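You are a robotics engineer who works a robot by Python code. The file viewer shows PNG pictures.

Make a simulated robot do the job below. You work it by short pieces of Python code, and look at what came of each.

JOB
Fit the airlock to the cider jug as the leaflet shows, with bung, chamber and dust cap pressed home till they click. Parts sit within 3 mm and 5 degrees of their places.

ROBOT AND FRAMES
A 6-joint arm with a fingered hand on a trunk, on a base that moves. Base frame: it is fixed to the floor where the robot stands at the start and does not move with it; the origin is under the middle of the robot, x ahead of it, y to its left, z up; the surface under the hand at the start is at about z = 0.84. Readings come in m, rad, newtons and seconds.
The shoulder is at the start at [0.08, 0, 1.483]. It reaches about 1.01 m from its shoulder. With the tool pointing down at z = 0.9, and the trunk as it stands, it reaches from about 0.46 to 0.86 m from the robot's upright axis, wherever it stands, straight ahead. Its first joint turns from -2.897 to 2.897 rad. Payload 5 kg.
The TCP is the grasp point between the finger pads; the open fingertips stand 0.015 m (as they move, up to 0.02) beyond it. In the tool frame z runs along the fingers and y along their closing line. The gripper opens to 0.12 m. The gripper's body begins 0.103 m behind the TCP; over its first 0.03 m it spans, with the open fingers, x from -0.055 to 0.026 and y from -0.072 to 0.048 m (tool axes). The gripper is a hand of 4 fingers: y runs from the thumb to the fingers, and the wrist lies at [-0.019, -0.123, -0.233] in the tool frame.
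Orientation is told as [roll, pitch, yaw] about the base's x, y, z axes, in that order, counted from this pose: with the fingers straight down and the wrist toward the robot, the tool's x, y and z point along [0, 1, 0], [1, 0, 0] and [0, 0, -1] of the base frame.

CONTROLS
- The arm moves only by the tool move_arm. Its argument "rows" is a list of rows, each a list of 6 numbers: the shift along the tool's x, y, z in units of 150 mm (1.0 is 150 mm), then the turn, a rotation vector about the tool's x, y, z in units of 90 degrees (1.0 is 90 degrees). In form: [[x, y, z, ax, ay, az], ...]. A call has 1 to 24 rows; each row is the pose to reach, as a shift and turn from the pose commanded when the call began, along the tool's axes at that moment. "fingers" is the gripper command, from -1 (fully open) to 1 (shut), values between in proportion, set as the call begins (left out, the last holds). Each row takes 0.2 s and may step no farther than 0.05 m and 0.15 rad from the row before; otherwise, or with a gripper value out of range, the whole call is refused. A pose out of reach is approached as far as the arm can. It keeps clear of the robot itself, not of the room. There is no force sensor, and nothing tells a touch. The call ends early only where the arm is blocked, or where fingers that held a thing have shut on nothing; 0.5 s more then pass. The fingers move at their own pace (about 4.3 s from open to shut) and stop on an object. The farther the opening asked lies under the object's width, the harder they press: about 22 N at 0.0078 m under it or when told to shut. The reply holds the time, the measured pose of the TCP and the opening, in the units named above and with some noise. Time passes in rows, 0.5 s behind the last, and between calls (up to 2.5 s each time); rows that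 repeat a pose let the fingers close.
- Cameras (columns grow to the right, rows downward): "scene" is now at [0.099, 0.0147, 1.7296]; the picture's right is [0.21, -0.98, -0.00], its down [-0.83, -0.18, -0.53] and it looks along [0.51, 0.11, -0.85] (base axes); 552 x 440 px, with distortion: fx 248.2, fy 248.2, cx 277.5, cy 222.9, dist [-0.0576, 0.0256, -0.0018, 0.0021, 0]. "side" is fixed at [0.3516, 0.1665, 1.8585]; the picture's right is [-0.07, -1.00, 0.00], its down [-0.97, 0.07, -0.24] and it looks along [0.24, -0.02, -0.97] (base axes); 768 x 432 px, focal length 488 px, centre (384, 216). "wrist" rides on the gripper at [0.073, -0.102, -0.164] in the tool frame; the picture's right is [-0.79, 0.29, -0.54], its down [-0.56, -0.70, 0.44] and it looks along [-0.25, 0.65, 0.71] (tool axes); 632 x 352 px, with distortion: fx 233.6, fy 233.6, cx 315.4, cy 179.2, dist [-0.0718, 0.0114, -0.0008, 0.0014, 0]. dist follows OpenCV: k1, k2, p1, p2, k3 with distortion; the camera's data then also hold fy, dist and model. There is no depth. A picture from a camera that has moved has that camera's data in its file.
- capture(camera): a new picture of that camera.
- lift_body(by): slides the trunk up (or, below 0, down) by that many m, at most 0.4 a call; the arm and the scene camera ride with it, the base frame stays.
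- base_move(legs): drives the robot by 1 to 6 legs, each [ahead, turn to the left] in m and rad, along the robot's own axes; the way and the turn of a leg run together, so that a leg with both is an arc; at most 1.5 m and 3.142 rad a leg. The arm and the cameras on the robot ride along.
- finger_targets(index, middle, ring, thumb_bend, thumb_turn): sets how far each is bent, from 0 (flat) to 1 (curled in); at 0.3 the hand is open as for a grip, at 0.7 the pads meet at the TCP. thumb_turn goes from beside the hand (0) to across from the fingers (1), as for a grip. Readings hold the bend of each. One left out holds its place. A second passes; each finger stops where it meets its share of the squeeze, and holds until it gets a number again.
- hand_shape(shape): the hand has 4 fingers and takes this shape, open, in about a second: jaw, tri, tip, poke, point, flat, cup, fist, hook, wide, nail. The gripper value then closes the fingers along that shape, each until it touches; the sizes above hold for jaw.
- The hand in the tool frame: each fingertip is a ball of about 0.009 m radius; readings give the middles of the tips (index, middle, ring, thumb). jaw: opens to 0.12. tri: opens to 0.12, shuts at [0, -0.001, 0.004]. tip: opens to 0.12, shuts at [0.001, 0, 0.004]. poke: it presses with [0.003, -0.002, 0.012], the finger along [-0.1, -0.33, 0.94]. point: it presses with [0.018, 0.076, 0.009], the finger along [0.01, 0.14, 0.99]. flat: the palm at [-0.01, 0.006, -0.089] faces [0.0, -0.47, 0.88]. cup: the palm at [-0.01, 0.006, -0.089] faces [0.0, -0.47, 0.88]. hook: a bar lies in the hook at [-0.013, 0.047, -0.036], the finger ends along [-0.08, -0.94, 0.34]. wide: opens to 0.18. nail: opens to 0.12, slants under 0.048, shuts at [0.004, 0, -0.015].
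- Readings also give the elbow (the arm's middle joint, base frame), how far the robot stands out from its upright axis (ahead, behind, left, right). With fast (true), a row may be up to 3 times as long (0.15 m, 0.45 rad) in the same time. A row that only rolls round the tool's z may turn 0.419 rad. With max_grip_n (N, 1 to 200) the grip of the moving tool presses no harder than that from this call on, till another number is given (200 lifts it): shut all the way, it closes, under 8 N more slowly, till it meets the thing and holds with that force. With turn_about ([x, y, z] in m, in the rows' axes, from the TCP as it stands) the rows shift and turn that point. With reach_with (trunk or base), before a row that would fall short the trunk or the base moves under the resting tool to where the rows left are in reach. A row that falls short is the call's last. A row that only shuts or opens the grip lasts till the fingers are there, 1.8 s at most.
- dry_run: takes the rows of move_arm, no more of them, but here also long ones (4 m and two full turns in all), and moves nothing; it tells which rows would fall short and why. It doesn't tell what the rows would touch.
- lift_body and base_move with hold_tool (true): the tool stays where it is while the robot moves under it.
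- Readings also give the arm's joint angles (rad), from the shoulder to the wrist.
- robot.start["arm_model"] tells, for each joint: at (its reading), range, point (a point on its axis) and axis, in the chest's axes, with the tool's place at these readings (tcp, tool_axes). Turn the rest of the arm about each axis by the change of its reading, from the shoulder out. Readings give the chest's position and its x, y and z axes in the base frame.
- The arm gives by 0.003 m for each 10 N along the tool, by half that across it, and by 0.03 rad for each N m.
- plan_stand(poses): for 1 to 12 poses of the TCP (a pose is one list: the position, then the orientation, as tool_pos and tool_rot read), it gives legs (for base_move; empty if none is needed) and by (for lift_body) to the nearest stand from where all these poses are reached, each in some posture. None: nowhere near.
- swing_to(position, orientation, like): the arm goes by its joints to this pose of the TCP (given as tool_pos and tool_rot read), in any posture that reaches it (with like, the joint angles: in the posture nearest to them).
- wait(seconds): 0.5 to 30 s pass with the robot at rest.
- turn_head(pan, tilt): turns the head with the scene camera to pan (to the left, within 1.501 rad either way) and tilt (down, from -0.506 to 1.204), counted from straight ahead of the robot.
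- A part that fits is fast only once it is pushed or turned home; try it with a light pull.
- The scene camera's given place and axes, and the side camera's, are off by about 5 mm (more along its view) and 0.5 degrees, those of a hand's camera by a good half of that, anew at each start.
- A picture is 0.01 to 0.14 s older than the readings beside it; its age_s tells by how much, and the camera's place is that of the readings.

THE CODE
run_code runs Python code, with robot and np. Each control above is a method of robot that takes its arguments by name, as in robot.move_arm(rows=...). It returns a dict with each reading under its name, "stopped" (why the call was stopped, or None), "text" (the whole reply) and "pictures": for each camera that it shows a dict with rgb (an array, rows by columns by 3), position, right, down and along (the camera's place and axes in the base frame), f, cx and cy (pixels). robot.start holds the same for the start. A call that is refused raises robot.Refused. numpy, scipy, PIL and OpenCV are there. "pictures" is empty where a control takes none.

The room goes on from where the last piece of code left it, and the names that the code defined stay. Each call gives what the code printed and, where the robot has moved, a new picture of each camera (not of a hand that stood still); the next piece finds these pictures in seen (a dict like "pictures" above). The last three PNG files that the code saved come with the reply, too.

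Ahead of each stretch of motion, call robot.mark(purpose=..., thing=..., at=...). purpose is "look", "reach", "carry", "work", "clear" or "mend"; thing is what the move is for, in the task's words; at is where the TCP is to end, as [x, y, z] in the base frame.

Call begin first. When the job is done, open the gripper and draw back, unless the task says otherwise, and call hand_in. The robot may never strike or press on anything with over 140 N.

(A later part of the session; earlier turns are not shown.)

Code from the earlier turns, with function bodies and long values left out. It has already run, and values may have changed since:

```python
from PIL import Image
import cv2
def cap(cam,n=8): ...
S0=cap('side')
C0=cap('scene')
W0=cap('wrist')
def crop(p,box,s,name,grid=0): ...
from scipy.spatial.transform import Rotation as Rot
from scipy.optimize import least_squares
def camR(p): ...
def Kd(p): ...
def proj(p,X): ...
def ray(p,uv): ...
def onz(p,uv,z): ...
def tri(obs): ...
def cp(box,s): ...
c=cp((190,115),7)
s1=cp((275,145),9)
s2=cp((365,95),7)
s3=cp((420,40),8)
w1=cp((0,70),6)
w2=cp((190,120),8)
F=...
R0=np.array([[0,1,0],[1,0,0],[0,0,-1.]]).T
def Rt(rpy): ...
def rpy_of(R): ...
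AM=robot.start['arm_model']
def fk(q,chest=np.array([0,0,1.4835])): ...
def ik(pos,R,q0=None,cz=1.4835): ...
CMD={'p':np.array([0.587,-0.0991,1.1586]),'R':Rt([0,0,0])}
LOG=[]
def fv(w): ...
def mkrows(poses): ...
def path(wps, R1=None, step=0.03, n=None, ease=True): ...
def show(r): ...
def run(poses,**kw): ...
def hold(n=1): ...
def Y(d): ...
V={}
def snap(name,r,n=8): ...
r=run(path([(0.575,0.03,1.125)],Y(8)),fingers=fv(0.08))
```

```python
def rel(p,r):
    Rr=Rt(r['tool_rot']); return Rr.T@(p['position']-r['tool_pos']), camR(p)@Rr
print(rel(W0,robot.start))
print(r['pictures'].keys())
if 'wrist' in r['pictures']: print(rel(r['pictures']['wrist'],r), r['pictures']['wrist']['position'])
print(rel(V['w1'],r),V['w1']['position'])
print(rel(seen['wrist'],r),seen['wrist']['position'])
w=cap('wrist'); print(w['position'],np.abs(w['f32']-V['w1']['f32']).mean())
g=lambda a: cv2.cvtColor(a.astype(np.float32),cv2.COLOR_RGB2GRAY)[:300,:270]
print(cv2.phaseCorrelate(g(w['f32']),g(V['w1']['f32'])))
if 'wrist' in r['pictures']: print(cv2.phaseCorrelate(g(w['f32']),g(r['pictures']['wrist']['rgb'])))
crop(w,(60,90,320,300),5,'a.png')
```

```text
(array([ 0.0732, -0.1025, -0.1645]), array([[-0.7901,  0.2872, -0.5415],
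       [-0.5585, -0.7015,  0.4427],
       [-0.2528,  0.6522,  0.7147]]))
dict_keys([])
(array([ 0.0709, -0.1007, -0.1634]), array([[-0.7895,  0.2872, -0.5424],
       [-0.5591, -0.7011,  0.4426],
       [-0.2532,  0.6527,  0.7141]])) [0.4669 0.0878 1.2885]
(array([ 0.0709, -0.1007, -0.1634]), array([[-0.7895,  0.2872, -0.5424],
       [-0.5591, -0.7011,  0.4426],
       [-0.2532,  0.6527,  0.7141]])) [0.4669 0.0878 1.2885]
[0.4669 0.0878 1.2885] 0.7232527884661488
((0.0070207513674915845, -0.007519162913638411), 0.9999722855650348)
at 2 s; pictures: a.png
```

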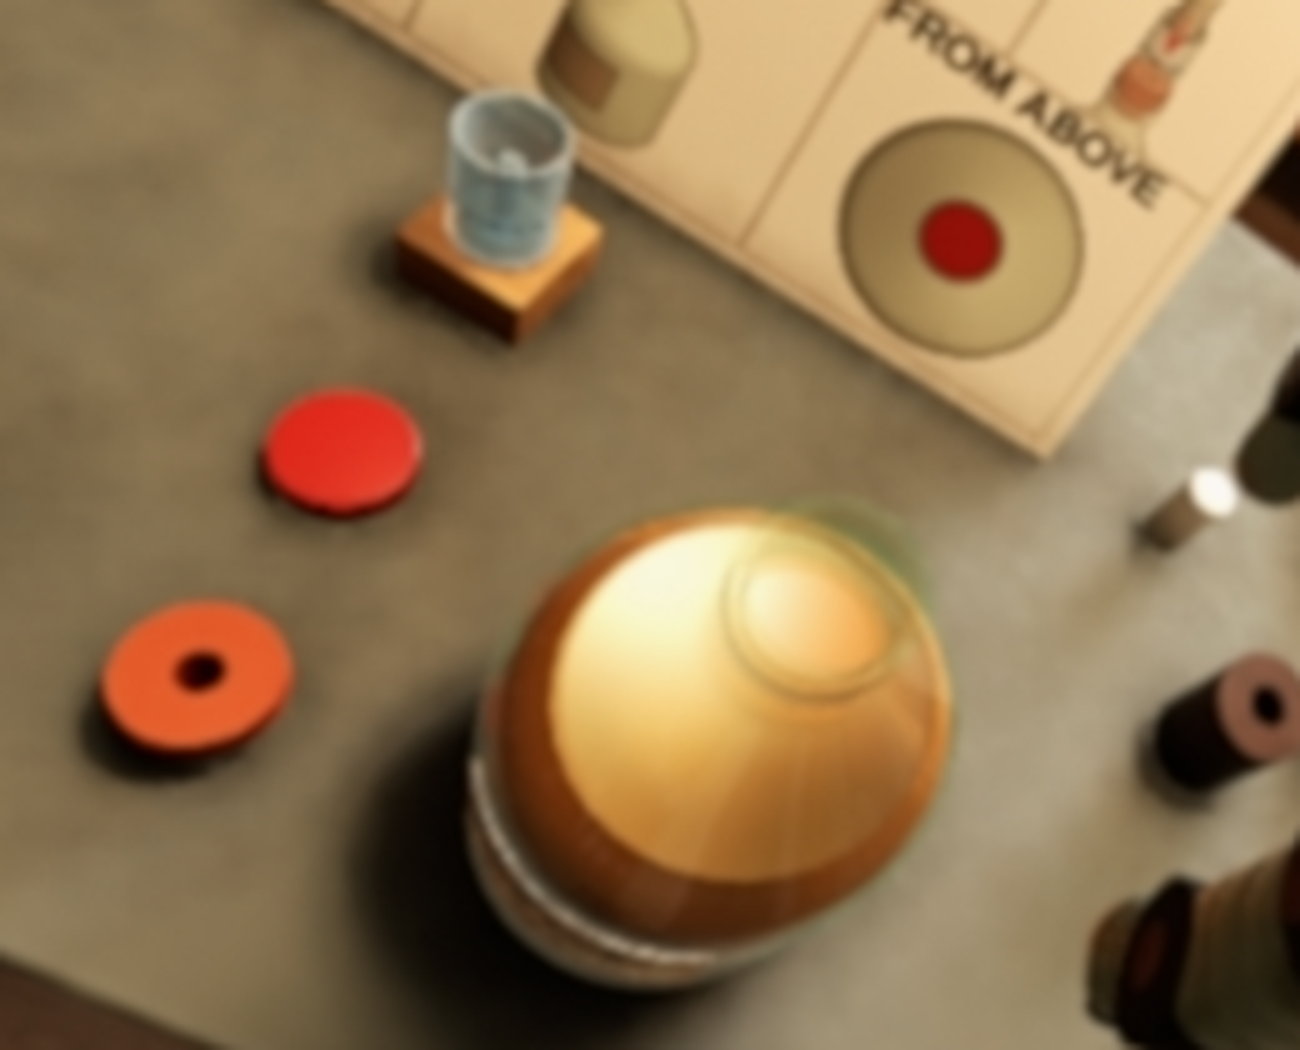

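```python
r=run(path([(0.555,0.135,1.095)],Y(13)))
p=snap('w2',r); print(rel(p,r))
crop(p,(130,90,390,340),5,'a.png')
```

```text
t 3.8 stopped None pos [0.5553, 0.1336, 1.0948] rot [-0.003, -0.002, 0.225] w 0.0801
  cmd [0.555 0.135 1.095] [0.     0.     0.2269] err mm [ 0.3 -1.4 -0.2]
  tips [[0.0109, 0.0488, 0.0051], [-0.0125, 0.0496, 0.0056], [-0.0328, -0.0086, -0.066], [-0.0005, -0.05, 0.0043]] bend [0.43, 0.43, 0.95, 0.44, 0.99] chest [-0.0, -0.0, 1.4835] q [-0.241, 0.206, 0.0, 2.236, -0.014, -1.794, 0.009]
  cam in cmd tool [ 0.0713 -0.1014 -0.1636] in read tool [ 0.0721 -0.1011 -0.1642]
(array([ 0.0721, -0.1011, -0.1642]), array([[-0.7891,  0.2873, -0.5429],
       [-0.5589, -0.7024,  0.4406],
       [-0.2548,  0.6512,  0.7149]]))
at 4 s; pictures: scene, wrist, side, a.png
```

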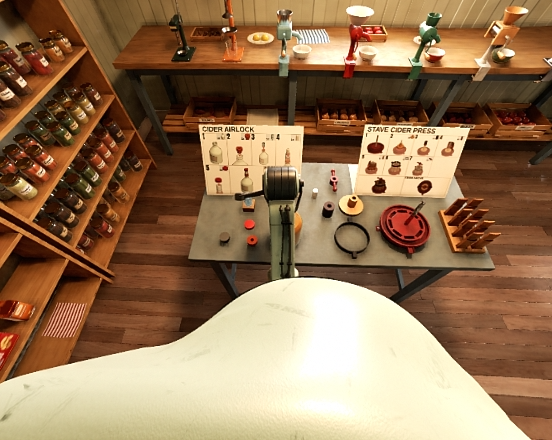

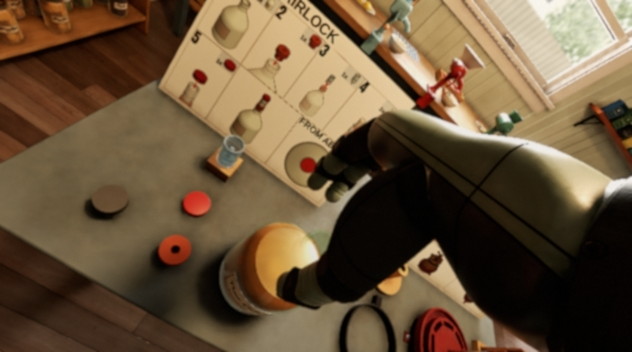

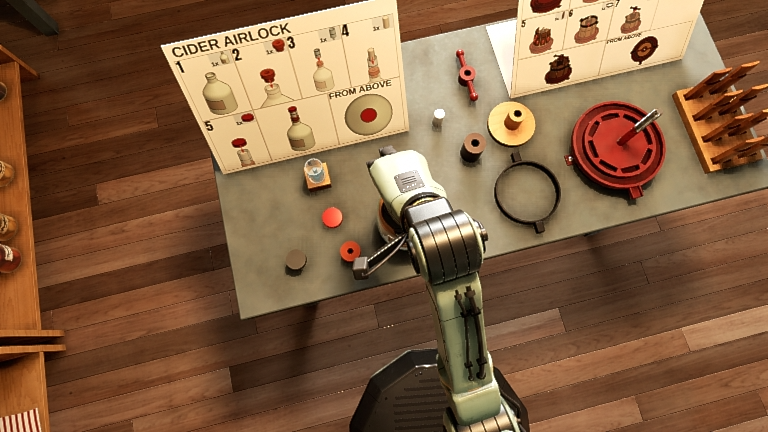

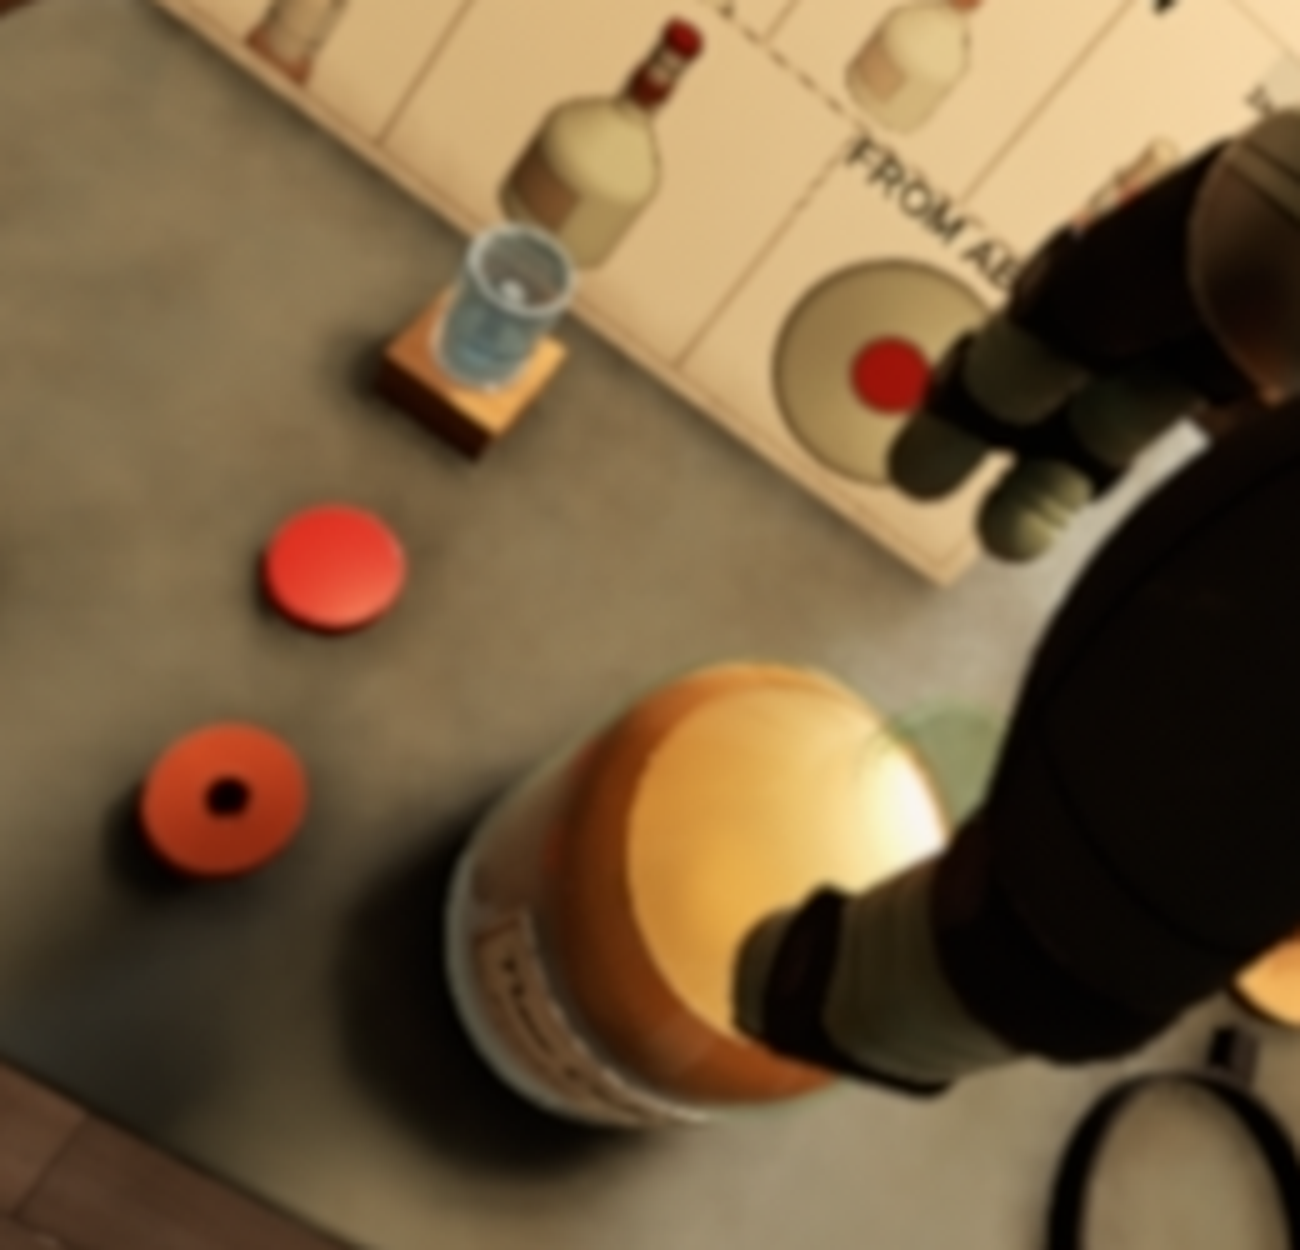

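```python
a1=cp((60,90),5); a2=cp((130,90),5); W1=V['w1'];W2=V['w2']
F['bung']+=[(W1,a1(200,671)),(W2,a2(227,797))]
F['cap']+=[(W1,a1(344,447)),(W2,a2(335,563))]
F['chamtop']+=[(W1,a1(511,133)),(W2,a2(521,269))]
F['blockFR']+=[(W1,a1(520,309)),(W2,a2(496,432))]
F['blockFL']+=[(W1,a1(396,235)),(W2,a2(386,352))]
F['blockBR']+=[(W1,a1(604,233)),(W2,a2(569,350))]
F['blockFRb']+=[(W1,a1(517,345)),(W2,a2(475,460))]
F['float']+=[(W1,a1(1213,492))]
F['spacer']+=[(W1,a1(1268,706))]
F['leafR']+=[(W1,a1(1045,461)),(W2,a2(947,587))]
F['mouth']+=[(W1,a1(826,596))]
for k,o in F.items():
    o=[x for x in o if x[0]['f']<240]
    if len(o)>1: print(k,*tri(o))
for k in V:
    rr=V[k]['r']; p,R,_=fk(rr['joint angles']); print(k,p,rr['tool_pos'],rpy_of(R),rr['tool_rot'])
```

```text
bung [0.5163 0.2181 0.8783] [array([-0.1,  0.2]), array([ 0.1, -0.2])]
cap [0.5928 0.2527 0.863 ] [array([0.3, 0.2]), array([-0.5, -0.2]), array([0.3, 0. ])]
chamtop [0.6805 0.2786 0.9339] [array([0.2, 0.1]), array([-0.3, -0. ]), array([ 0.2, -0. ])]
blockFR [0.6621 0.251  0.8779] [array([ 0.2, -0. ]), array([-0.4,  0.1]), array([ 0.2, -0. ])]
blockFL [0.6536 0.2969 0.8786] [array([0.3, 0.2]), array([-0.5, -0.3]), array([0.2, 0.2])]
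blockBR [0.7082 0.2576 0.8801] [array([0.1, 0.7]), array([-0.1, -1. ]), array([0.1, 0.3])]
blockFRb [0.6637 0.2524 0.8501] [array([0.4, 0.3]), array([-0.7, -0.3]), array([ 0.4, -0. ])]
float [0.7939 0.0099 0.8964] [array([-0.1,  0.2]), array([ 0.1, -0.2])]
spacer [ 0.7183 -0.0553  0.9076] [array([-0.,  0.]), array([ 0., -0.])]
leafR [0.7785 0.0736 0.8537] [array([ 0. , -0.2]), array([ 0. , -0.1]), array([-0.1,  0.3])]
mouth [0.5759 0.0971 1.0473] [array([-0. ,  0.1]), array([ 0. , -0.1])]
w0 [ 0.5874 -0.0993  1.1591] [0.5877, -0.099, 1.1579] [-0.0002 -0.0015  0.0005] [-0.001, 0.0, 0.002]
w1 [0.577  0.0291 1.1253] [0.5761, 0.0302, 1.1253] [-0.0075  0.0031  0.1373] [-0.007, 0.003, 0.138]
w2 [0.5552 0.1338 1.0953] [0.5553, 0.1336, 1.0948] [-0.0037 -0.0024  0.2231] [-0.003, -0.002, 0.225]
at 4 s; pictures: none, as the robot has not moved
```

```python
robot.mark(purpose='reach',thing='bung',at=[0.516,0.218,0.875])
r=run(path([(0.517,0.219,1.07),(0.517,0.219,0.93)],Y(15)),fingers=fv(0.07))
p=snap('w3',r); print(rel(p,r))
crop(p,(170,60,400,340),5,'a.png')
```

```text
t 5.7 stopped None pos [0.5171, 0.219, 0.9275] rot [0.0, 0.001, 0.265] w 0.0701
  cmd [0.517 0.219 0.93 ] [0.     0.     0.2618] err mm [ 0.1  0.  -2.5]
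  tips [[0.0109, 0.044, 0.0045], [-0.0118, 0.0441, 0.0052], [-0.0329, -0.008, -0.0659], [0.0001, -0.0444, 0.0044]] bend [0.47, 0.47, 0.95, 0.47, 1.0] chest [-0.0, -0.0001, 1.4835] q [-0.48, -0.014, 0.0, 1.951, -0.134, -1.304, 0.208]
  cam in cmd tool [ 0.0724 -0.1021 -0.1619] in read tool [ 0.0728 -0.1022 -0.1643]
(array([ 0.0728, -0.1022, -0.1643]), array([[-0.7885,  0.2864, -0.5443],
       [-0.5601, -0.7   ,  0.4431],
       [-0.2541,  0.6542,  0.7123]]))
at 6 s; pictures: scene, wrist, side, a.png
```

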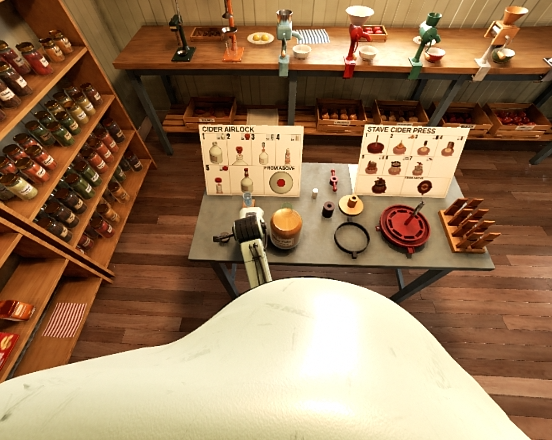

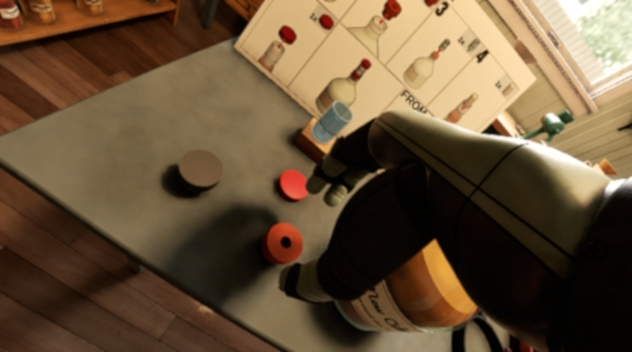

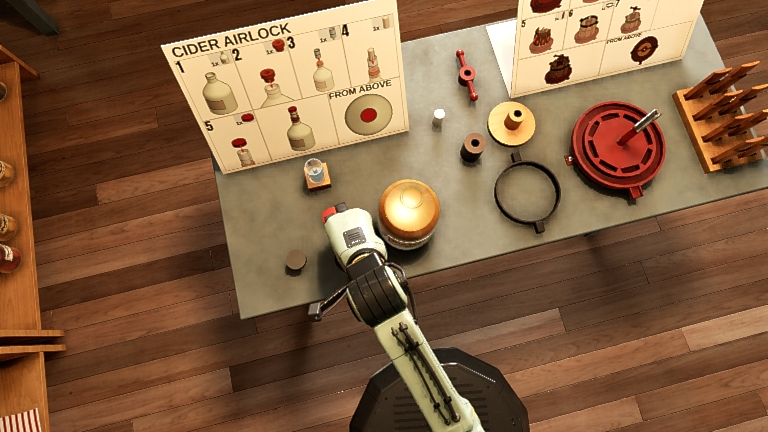

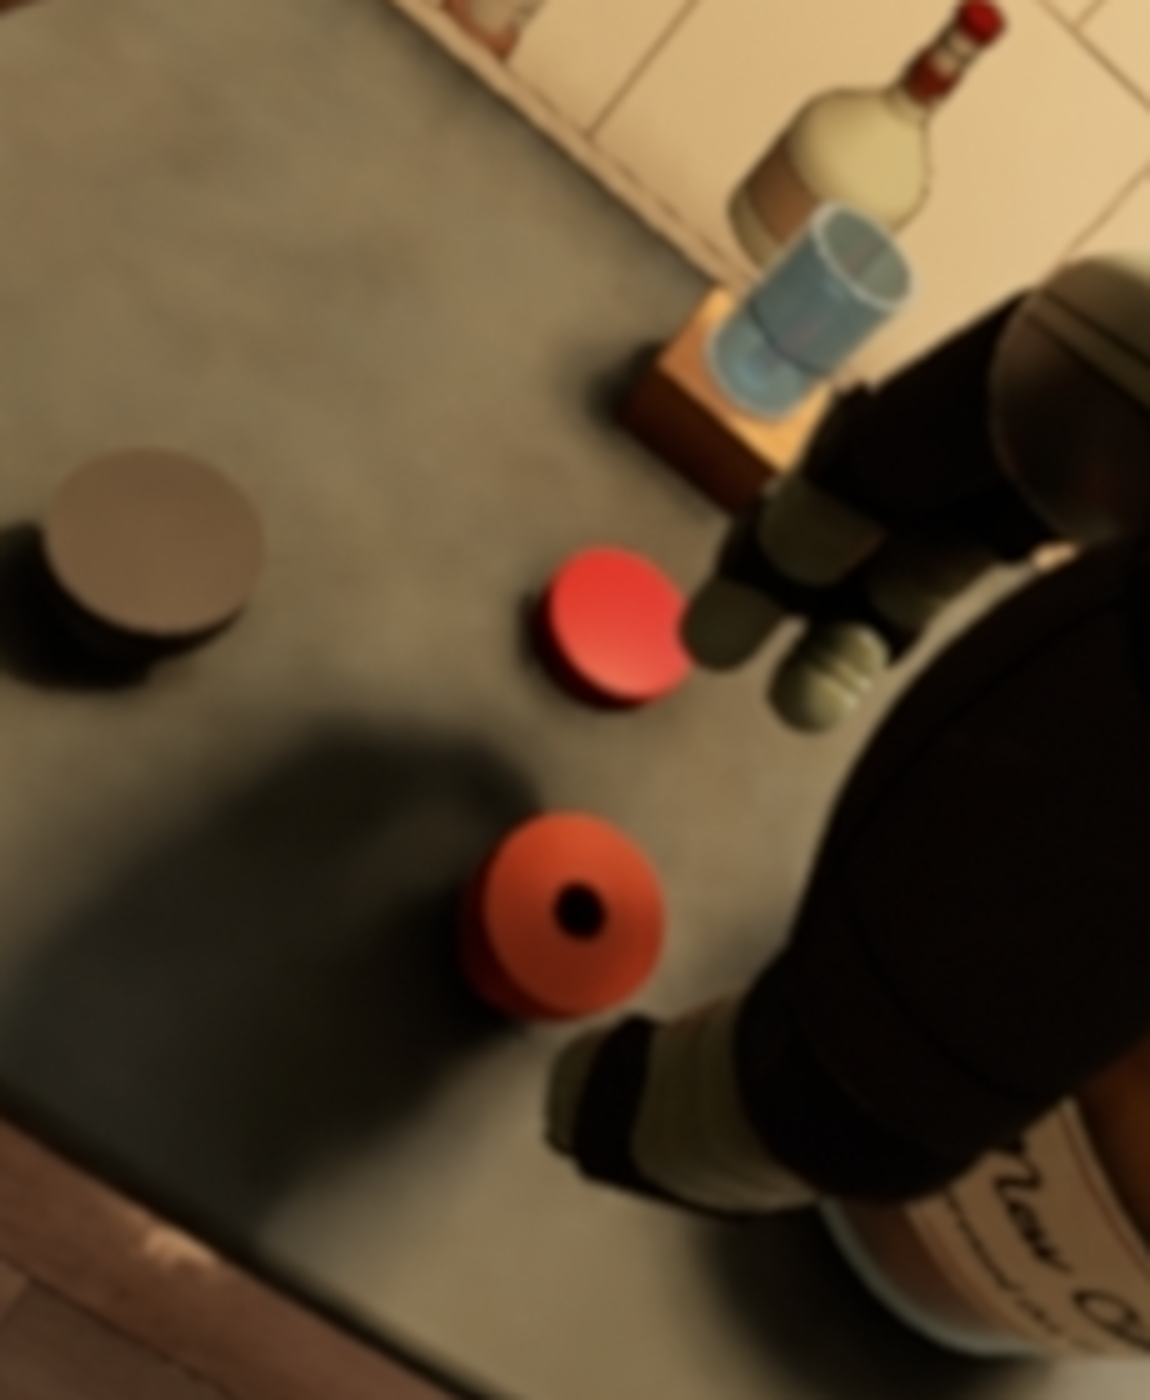

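```python
from scipy.ndimage import map_coordinates, gaussian_filter1d
from PIL import ImageDraw
W3=V['w3']; a3=cp((170,60),5)
F['bung']+=[(W3,a3(581,911))]; F['chamtop']+=[(W3,a3(863,257))]; F['blockFL']+=[(W3,a3(660,365))]
for k in ('bung','chamtop','blockFL'):
    print(k,*tri([x for x in F[k] if x[0]['f']<240]))
def circ(c,r,ang,R=None):
    L=np.c_[r*np.cos(ang),r*np.sin(ang),0*ang]
    if R is not None: L=L@R.T
    return np.array(c)+L
def samp(p,uv):
    im=p['f32'] if 'f32' in p else p['rgb'].astype(float)
    return np.stack([map_coordinates(im[:,:,k],[uv[...,1]-.5,uv[...,0]-.5],order=3,mode='nearest') for k in range(3)],-1)
def edges(p,c,r,angs=None,half=2.5,fn=None,thr=4,R=None):
    if angs is None: angs=np.arange(0,360,8)
    a=np.radians(np.array(angs,float)); uv=proj(p,circ(c,r,a,R)); t=proj(p,circ(c,r,a+.01,R))-uv
    n=np.c_[t[:,1],-t[:,0]]; n/=np.linalg.norm(n,axis=1)[:,None]
    n*=np.sign(((uv-proj(p,c))*n).sum(1))[:,None]
    s=np.arange(-half,half+.01,.1); pr=samp(p,uv[:,None]+s[None,:,None]*n[:,None])
    g=gaussian_filter1d(pr,3,axis=1,order=1,mode='nearest')*10
    m=np.linalg.norm(g,axis=2) if fn is None else fn(g)
    i=m.argmax(1); ok=(i>2)&(i<len(s)-3)&(m.max(1)>thr)
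    out=uv+s[i][:,None]*n; H,Wd=p['rgb'].shape[:2]
    ok&=(out[:,0]>2)&(out[:,0]<Wd-2)&(out[:,1]>2)&(out[:,1]<H-2)
    return out[ok]
def overlay(p,box,s,curves=[],pts=[],gamma=1.0):
    rgb=p['rgb'] if gamma==1 else (255*(np.clip(p['f32'],0,255)/255)**gamma).astype(np.uint8)
    im=crop(rgb,box,s,None); d=ImageDraw.Draw(im); cols=['cyan','lime','magenta','yellow','white','blue']
    for j,X in enumerate(curves):
        uv=(proj(p,X)-box[:2])*s
        for u in uv: d.ellipse([u[0]-1,u[1]-1,u[0]+1,u[1]+1],fill=cols[j%6])
    for j,uv in enumerate(pts):
        for u in (np.atleast_2d(uv)-box[:2])*s: d.ellipse([u[0]-1.5,u[1]-1.5,u[0]+1.5,u[1]+1.5],fill=cols[(j+3)%6])
    return im
def around(p,X,h):
    u=np.round(proj(p,X)[0]).astype(int); return (int(u[0]-h),int(u[1]-h),int(u[0]+h),int(u[1]+h))
def mosaic(ims,name,nc=3):
    w=max(i.width for i in ims);h=max(i.height for i in ims);nr=(len(ims)+nc-1)//nc
    M=Image.new('RGB',(w*min(nc,len(ims)),h*nr))
    for k,i in enumerate(ims): M.paste(i,((k%nc)*w,(k//nc)*h))
    M.save(name)
A=np.radians(np.arange(0,360,10))
b=tri([x for x in F['bung'] if x[0]['f']<240])[0]
mosaic([overlay(V[k],around(V[k],b,32),8,[circ(b,.0205,A)],[edges(V[k],b,.0205)],gamma=.6) for k in V],'a.png',2)
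# fingertips in the wrist picture
def tipsW(p):
    rr=p['r']; return np.array(rr['tool_pos'])+np.array(rr['fingertips'])@Rt(rr['tool_rot']).T
def sph(p,c,r,ang=A):
    v=c-p['position']; v/=np.linalg.norm(v); e1=p['right']-v*(v@p['right']); e1/=np.linalg.norm(e1); e2=np.cross(v,e1)
    return c+r*(np.outer(np.cos(ang),e1)+np.outer(np.sin(ang),e2))
mosaic([overlay(V[k],(255,140,375,340),5,[sph(V[k],t,.009) for t in tipsW(V[k])[[0,1,3]]],gamma=.6) for k in ('w2','w3')],'b.png',2)
```

```text
bung [0.5165 0.2184 0.8774] [array([-0.1,  0.2]), array([ 0.1, -0.4]), array([0. , 0.3])]
chamtop [0.6822 0.2802 0.9309] [array([0.8, 0.4]), array([-0.4,  0. ]), array([-0.4, -0.1]), array([ 0.4, -0.3])]
blockFL [0.6546 0.2982 0.8761] [array([0.7, 0.3]), array([-0.5, -0.3]), array([-0.2,  0.1]), array([ 0.3, -0.1])]
at 6 s; pictures: a.png, b.png
```

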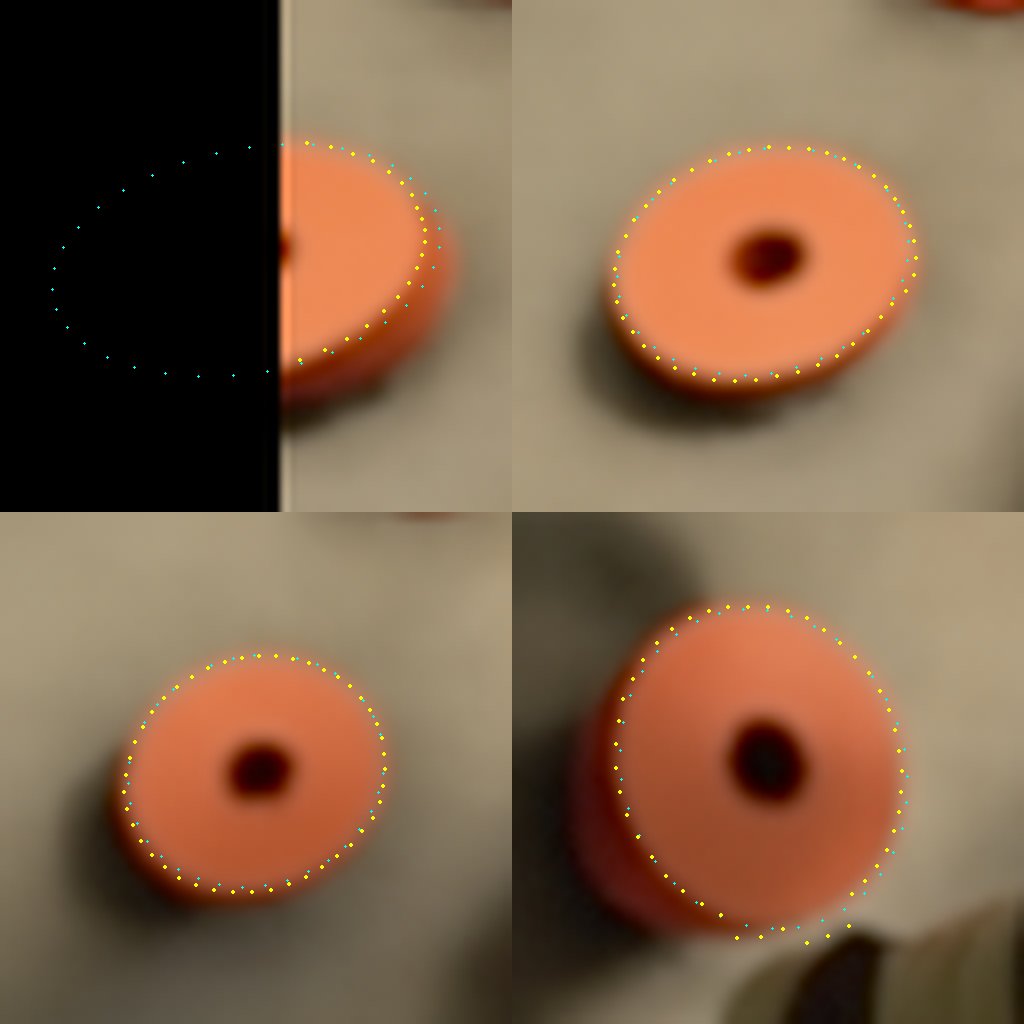

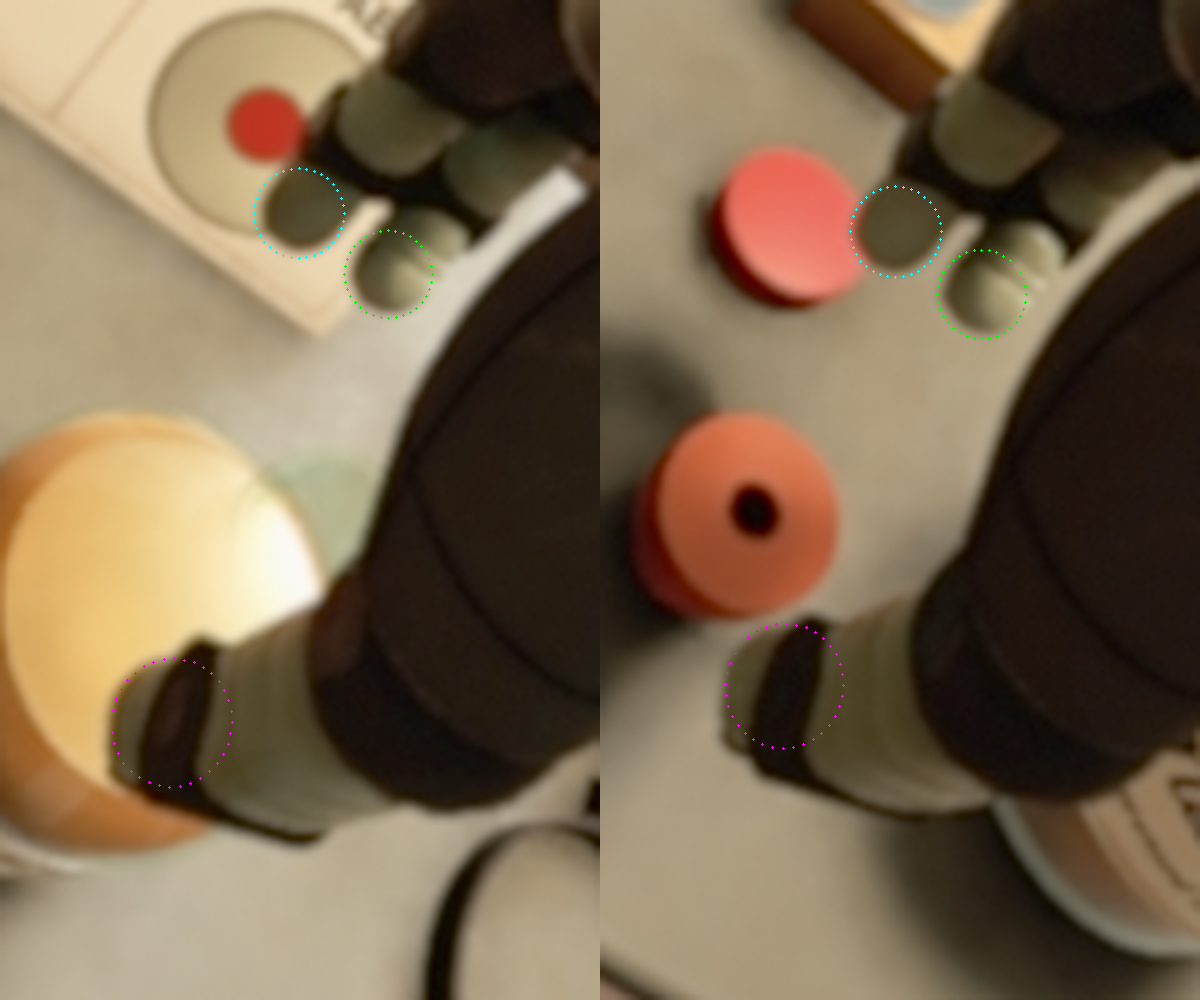

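```python
ims=[overlay(V[k],around(V[k],b,32),8,[circ(b-[0,0,d],.0205,A) for d in (0.012,0.016,0.020)],gamma=.5) for k in ('w0','w3')]
sb=onz(W3,a3(153,541),b[2]); print(sb)
ims+=[overlay(V[k],around(V[k],sb,32),8,[circ(sb-[0,0,d],.0205,A) for d in (0.0,0.016)],gamma=.4) for k in ('w1','w3')]
mosaic(ims,'a.png',2)
# leaflet plane from corners
cn={'BL':[(W1,np.array([88.5,65.5])),(W2,np.array([158.5,87.5])),(W3,np.array([235,47.])),(S0,np.array([223,174.5]))],
    'BR':[x for x in F['leafR'] if x[0]['f']<240],
    'TR':[(W0,np.array([268.5,22])),(W1,np.array([354,68.])),(W3,np.array([536,82.]))]}
CN={}
for k,o in cn.items():
    X,e=tri([x for x in o if x[0]['f']<240]); CN[k]=X; print(k,X,e)
def rect(p,N=(1200,900)):
    u,v=np.meshgrid((np.arange(N[0])+.5)/N[0],(np.arange(N[1])+.5)/N[1])
    X=CN['BL']+u[...,None]*(CN['BR']-CN['BL'])+(1-v[...,None])*(CN['TR']-CN['BR'])
    uv=proj(p,X.reshape(-1,3)).reshape(N[1],N[0],2).astype(np.float32)-.5
    return cv2.remap(p['rgb'],uv[...,0],uv[...,1],cv2.INTER_CUBIC)
Image.fromarray(rect(W3)).save('b.png');Image.fromarray(rect(S0)).save('c.png')
```

```text
[0.5064 0.3302 0.8774]
BL [0.7086 0.4826 0.8516] [array([-0.3,  0.1]), array([0.5, 0.1]), array([-0.2, -0.2])]
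BR [0.7785 0.0736 0.8537] [array([ 0. , -0.2]), array([ 0. , -0.1]), array([-0.1,  0.3])]
TR [0.9305 0.0983 1.1061] [array([-0.1,  1.2]), array([0.4, 0.4]), array([ 0.4, -1.6])]
at 6 s; pictures: a.png, b.png, c.png
```

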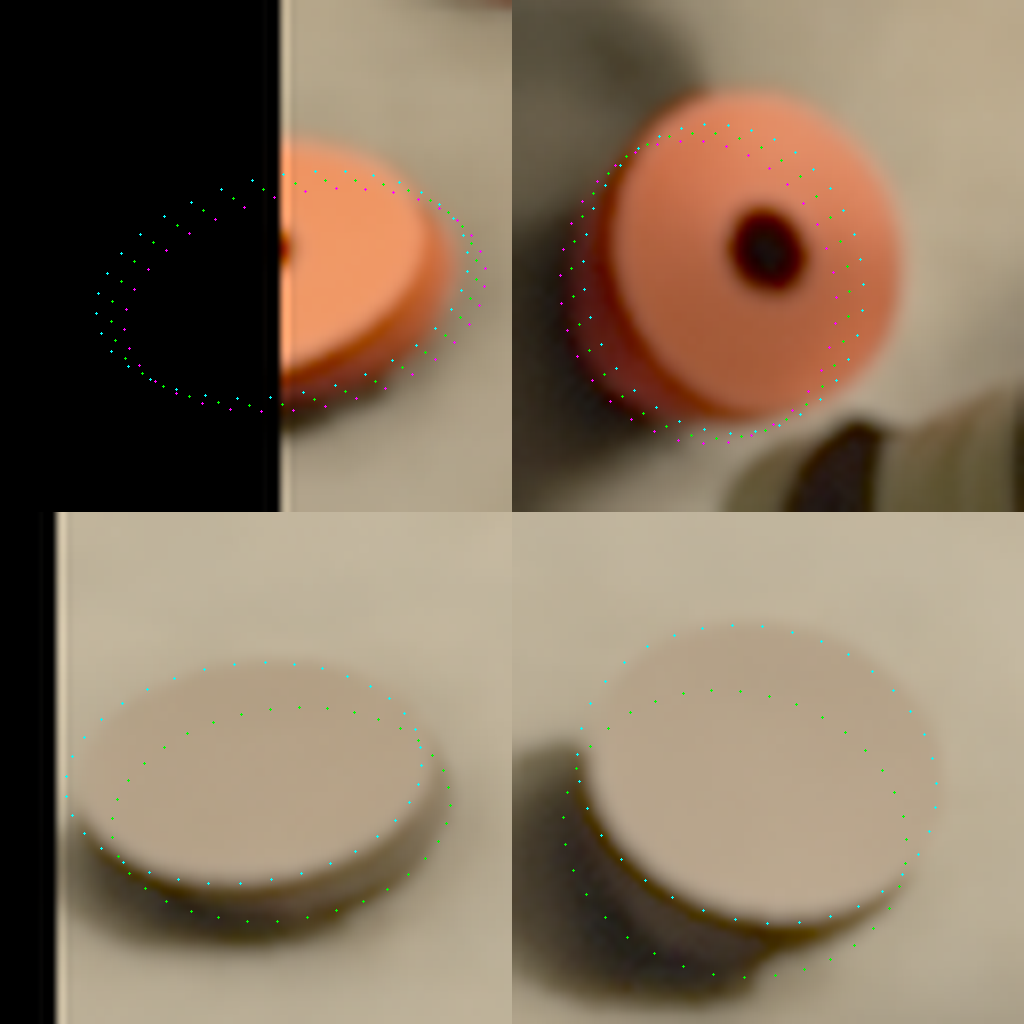

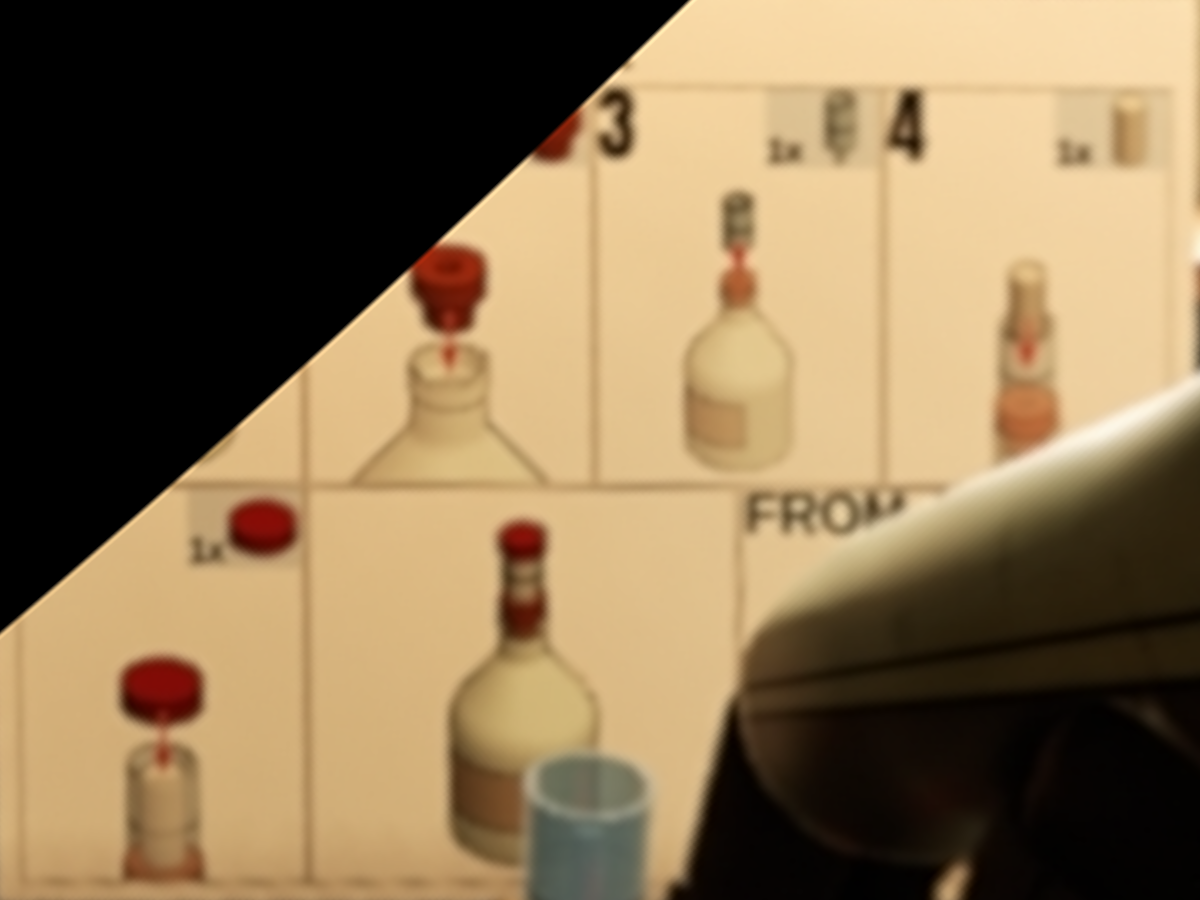

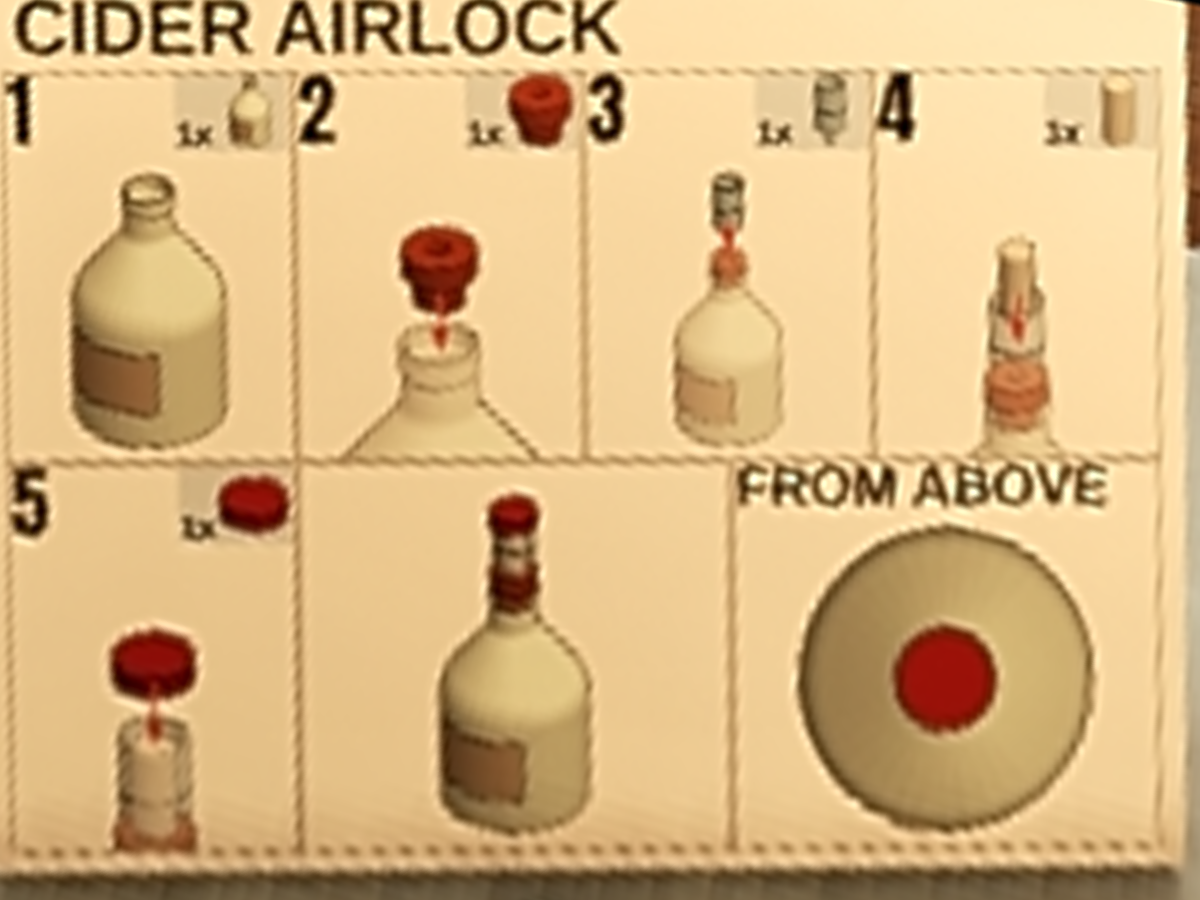

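```python
from scipy.sparse import lil_matrix
S0['name']='S';C0['name']='C'
for k in V: V[k]['name']=k
def gray(p): return cv2.cvtColor(p['f32'].astype(np.float32),cv2.COLOR_RGB2GRAY)
handmask=np.ones((352,632),np.uint8)
cv2.fillPoly(handmask,[np.array([(300,185),(305,160),(365,112),(385,100),(440,108),(540,140),(632,170),(632,352),(440,352),(425,260),(380,300),(330,312),(262,340),(262,300),(272,258),(312,250),(322,215)])],0)
def leafX(u,v): return CN['BL']+np.multiply.outer(u,CN['BR']-CN['BL'])+np.multiply.outer(1-v,CN['TR']-CN['BR'])
NR=(600,450)
def rectg(p):
    u,v=np.meshgrid((np.arange(NR[0])+.5)/NR[0],(np.arange(NR[1])+.5)/NR[1])
    uv=proj(p,leafX(u,v).reshape(-1,3)).reshape(NR[1],NR[0],2).astype(np.float32)-.5
    g=cv2.remap(gray(p),uv[...,0],uv[...,1],cv2.INTER_CUBIC)
    m=cv2.remap(handmask if p['f']<240 else np.ones(p['rgb'].shape[:2],np.uint8),uv[...,0],uv[...,1],cv2.INTER_NEAREST)
    return g,cv2.erode(m,np.ones((5,5)))
gS,mS=rectg(S0); gSb=cv2.GaussianBlur(gS,(0,0),1.5)
LP=[(440,262),(540,110),(605,110),(830,108),(905,105),(1115,110),(728,210),(715,395),(1015,385),(513,520),(490,765),(945,678),(790,487),(920,487),(1060,487),(252,503),(153,662),(155,815),(115,378),(148,200),(316,113),(250,112),(60,505),(300,800),(735,800)]
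def leafobs(p,h=18,sr=22):
    g,m=rectg(p); out={}
    for j,(x,y) in enumerate(LP):
        x//=2;y//=2
        T=gSb[y-h:y+h+1,x-h:x+h+1]
        x0=max(0,x-h-sr);y0=max(0,y-h-sr); I=g[y0:y+h+sr+1,x0:x+h+sr+1]
        c=cv2.matchTemplate(I,T,cv2.TM_CCOEFF_NORMED); _,mx,_,(i,k)=cv2.minMaxLoc(c)
        if mx<.88 or i in(0,c.shape[1]-1) or k in (0,c.shape[0]-1): continue
        if not m[y0+k:y0+k+2*h+1,x0+i:x0+i+2*h+1].all(): continue
        dx=.5*(c[k,i-1]-c[k,i+1])/(c[k,i-1]-2*c[k,i]+c[k,i+1]); dy=.5*(c[k-1,i]-c[k+1,i])/(c[k-1,i]-2*c[k,i]+c[k+1,i])
        out['L%d'%j]=proj(p,leafX(np.array((x0+i+dx+h+.5)/NR[0]),np.array((y0+k+dy+h+.5)/NR[1])))[0]
    return out
for j,(x,y) in enumerate(LP): F['L%d'%j]=[(S0,proj(S0,leafX(np.array((x//2+.5)/NR[0]),np.array((y//2+.5)/NR[1])))[0])]
def addleaf(p):
    o=leafobs(p); print(p['name'],len(o))
    for k,uv in o.items(): F[k]=[x for x in F[k] if x[0] is not p]+[(p,uv)]
for p in list(V.values())+[C0]: addleaf(p)
def adj(p,d,e=None):
    # d: mount correction in the camera's own axes; e: per view correction
    if e is not None: d=d+e
    R=camR(p); q=dict(p); q['position']=p['position']+R.T@d[:3]
    R2=Rot.from_rotvec(d[3:]).as_matrix()@R; q['right'],q['down'],q['along']=R2; return q
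def BA(sp=0.0006,sr=0.001,extra=None):
    keys=[k for k in F if len(F[k])>=2]; names=sorted({x[0]['name'] for k in keys for x in F[k] if x[0]['f']<240})
    allv={x[0]['name']:x[0] for k in keys for x in F[k]}
    ob={n:([i for i,k in enumerate(keys) for x in F[k] if x[0]['name']==n],np.array([x[1] for k in keys for x in F[k] if x[0]['name']==n])) for n in allv}
    nb=18+6*len(names)
    def cams(x):
        o={'S':adj(S0,x[6:12]),'C':adj(C0,x[12:18])}
        for i,n in enumerate(names): o[n]=adj(allv[n],x[:6],x[18+6*i:24+6*i])
        return o
    sig=np.r_[[.002,.002,.004],[.004]*3,[.004,.004,.008],[.007]*3,[.004,.004,.008],[.007]*3,np.tile([sp]*3+[sr]*3,len(names))]
    def f(x):
        X=x[nb:].reshape(-1,3); cs=cams(x)
        res=[((proj(cs[n],X[ob[n][0]])-ob[n][1])/0.25).ravel() for n in ob]
        res=np.concatenate(res); res=np.sign(res)*np.sqrt(2*4*(np.sqrt(1+res**2/4)-1))
        return np.r_[res,x[:nb]/sig,extra(x,cs) if extra else []]
    x0=np.r_[np.zeros(nb),np.concatenate([tri(F[k])[0] for k in keys])]
    s=least_squares(f,x0,x_scale=0.001); cov=np.linalg.inv(s.jac.T@s.jac); sd=np.sqrt(np.diag(cov))
    print('rms',np.sqrt(np.mean(s.fun**2)),'mount',s.x[:6],'sd',sd[:6]); print('S',s.x[6:12],'C',s.x[12:18])
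    for i,n in enumerate(names): print(n,s.x[18+6*i:24+6*i])
    X={k:s.x[nb+3*i:nb+3*i+3] for i,k in enumerate(keys)}
    for i,k in enumerate(keys):
        if k[0]!='L': print(k,X[k],sd[nb+3*i:nb+3*i+3])
    return s.x,cams(s.x),X
xs,CS,XS=BA()
```

```text
w0 12
w1 19
w2 18
w3 11
C 1
rms 0.6989847307092067 mount [ 0.0002 -0.0001  0.002  -0.002  -0.0025 -0.0001] sd [0.0017 0.0017 0.0032 0.0029 0.0021 0.002 ]
S [ 0.0005 -0.0002 -0.0006  0.0036 -0.0046 -0.0014] C [-0.0024 -0.0001 -0.0041 -0.002   0.0093 -0.0032]
w0 [ 0.0001  0.0001  0.0003  0.0002 -0.001  -0.0005]
w1 [-0.0001 -0.0001 -0.0002 -0.0003  0.0006  0.0003]
w2 [-0.0001 -0.0001 -0.     -0.0003  0.0004  0.0006]
w3 [ 0.0002  0.0001 -0.0001  0.0003 -0.0001 -0.0003]
bung [0.5191 0.2181 0.8762] [0.0028 0.002  0.0032]
cap [0.5969 0.2533 0.8583] [0.0029 0.0022 0.0034]
solid [0.5112 0.3301 0.8725] [0.0029 0.0023 0.005 ]
chamtop [0.6857 0.2799 0.9291] [0.003  0.0022 0.0031]
blockFR [0.6666 0.2515 0.8735] [0.0031 0.0023 0.0034]
blockFL [0.6585 0.2983 0.8737] [0.003  0.0023 0.0033]
blockBR [0.7141 0.2591 0.8747] [0.0032 0.0023 0.0034]
blockFRb [0.6677 0.2525 0.8464] [0.0031 0.0023 0.0035]
float [0.8015 0.0087 0.8903] [0.0036 0.0023 0.0038]
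spacer [ 0.7244 -0.0574  0.9016] [0.0034 0.0023 0.0039]
plate [ 0.784  -0.155   0.9037] [0.004  0.0027 0.0051]
nut [ 0.9043 -0.067   0.8714] [0.0042 0.0026 0.0045]
leafR [0.7837 0.073  0.8496] [0.0035 0.0023 0.0037]
leaf2L [ 0.8423 -0.1594  0.8568] [0.0043 0.0028 0.0054]
mouth [0.5793 0.0969 1.0434] [0.0027 0.0019 0.0031]
at 6 s; pictures: none, as the robot has not moved
```

```python
CO=np.array([0.0728,-0.1020,-0.1643])
RC=Rot.from_matrix(np.array([rel(V[k],V[k]['r'])[1] for k in V])).mean().as_matrix()
def toolpose(p):
    R=camR(p).T@RC; return p['position']-R@CO,R
MD=xs[:6].copy()
def snap(name,r,n=8):
    p=cap('wrist',n); p['r']={k:v for k,v in r.items() if k!='pictures'}; p['cmd']=dict(CMD); p['name']=name; V[name]=p
    p['tp'],p['tR']=toolpose(p)
    print('  tool by cam',p['tp'],rpy_of(p['tR']),'err mm',np.round((p['tp']-CMD['p'])*1000,1))
    return p
for k in V: V[k]['tp'],V[k]['tR']=toolpose(V[k])
def tipsW(p): return p['tp']+np.array(p['r']['fingertips'])@p['tR'].T
def fitcirc(p,c,r,angs=None,half=2.5,fixr=False,R=None,it=3,**kw):
    c=np.array(c,float)
    for i in range(it):
        e=edges(p,c,r,angs,half if i==0 else min(half,2.),R=R,**kw); X=onz(p,e,c[2])
        s=least_squares(lambda x:(np.hypot(X[:,0]-x[0],X[:,1]-x[1])-(r if fixr else x[2]))*1000,[c[0],c[1],r],loss='cauchy',f_scale=.25,x_scale=.001)
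        c[:2]=s.x[:2]; r=r if fixr else s.x[2]
    return c,r,e,np.median(np.abs(s.fun))
r=run(path([(0.518,0.218,0.8735)],n=4))
p=snap('w4',r); q=adj(p,MD)
c,rr,e,m=fitcirc(q,XS['bung'],.0205,half=3); print(c,rr,m)
c2,rr2,e2,m=fitcirc(q,XS['bung'],.0055,half=3); print(c2,rr2,m)
print('in tool',p['tR'].T@(c2-p['tp']))
overlay(q,(250,150,390,320),6,[sph(q,t,.009) for t in tipsW(p)[[0,1,3]]],[e,e2],gamma=.6).save('a.png')
```

```text
t 6.9 stopped None pos [0.5179, 0.2185, 0.8724] rot [0.0, 0.001, 0.263] w 0.0701
  cmd [0.518  0.218  0.8735] [0.     0.     0.2618] err mm [-0.1  0.5 -1.1]
  tips [[0.0109, 0.044, 0.0045], [-0.0118, 0.0441, 0.0052], [-0.0329, -0.008, -0.0659], [0.0001, -0.0444, 0.0044]] bend [0.47, 0.47, 0.95, 0.47, 1.0] chest [0.0001, -0.0, 1.4835] q [-0.476, -0.035, 0.0, 1.806, -0.14, -1.14, 0.229]
  tool by cam [0.5197 0.2193 0.871 ] [ 0.0008 -0.0005  0.265 ] err mm [ 1.7  1.3 -2.5]
[0.5174 0.218  0.8762] 0.017495787387438542 0.5927991718011945
[0.5205 0.2173 0.8762] 0.0026036533908634627 0.18762983428214372
in tool [-0.0021  0.0002 -0.0052]
at 7 s; pictures: scene, wrist, side, a.png
```

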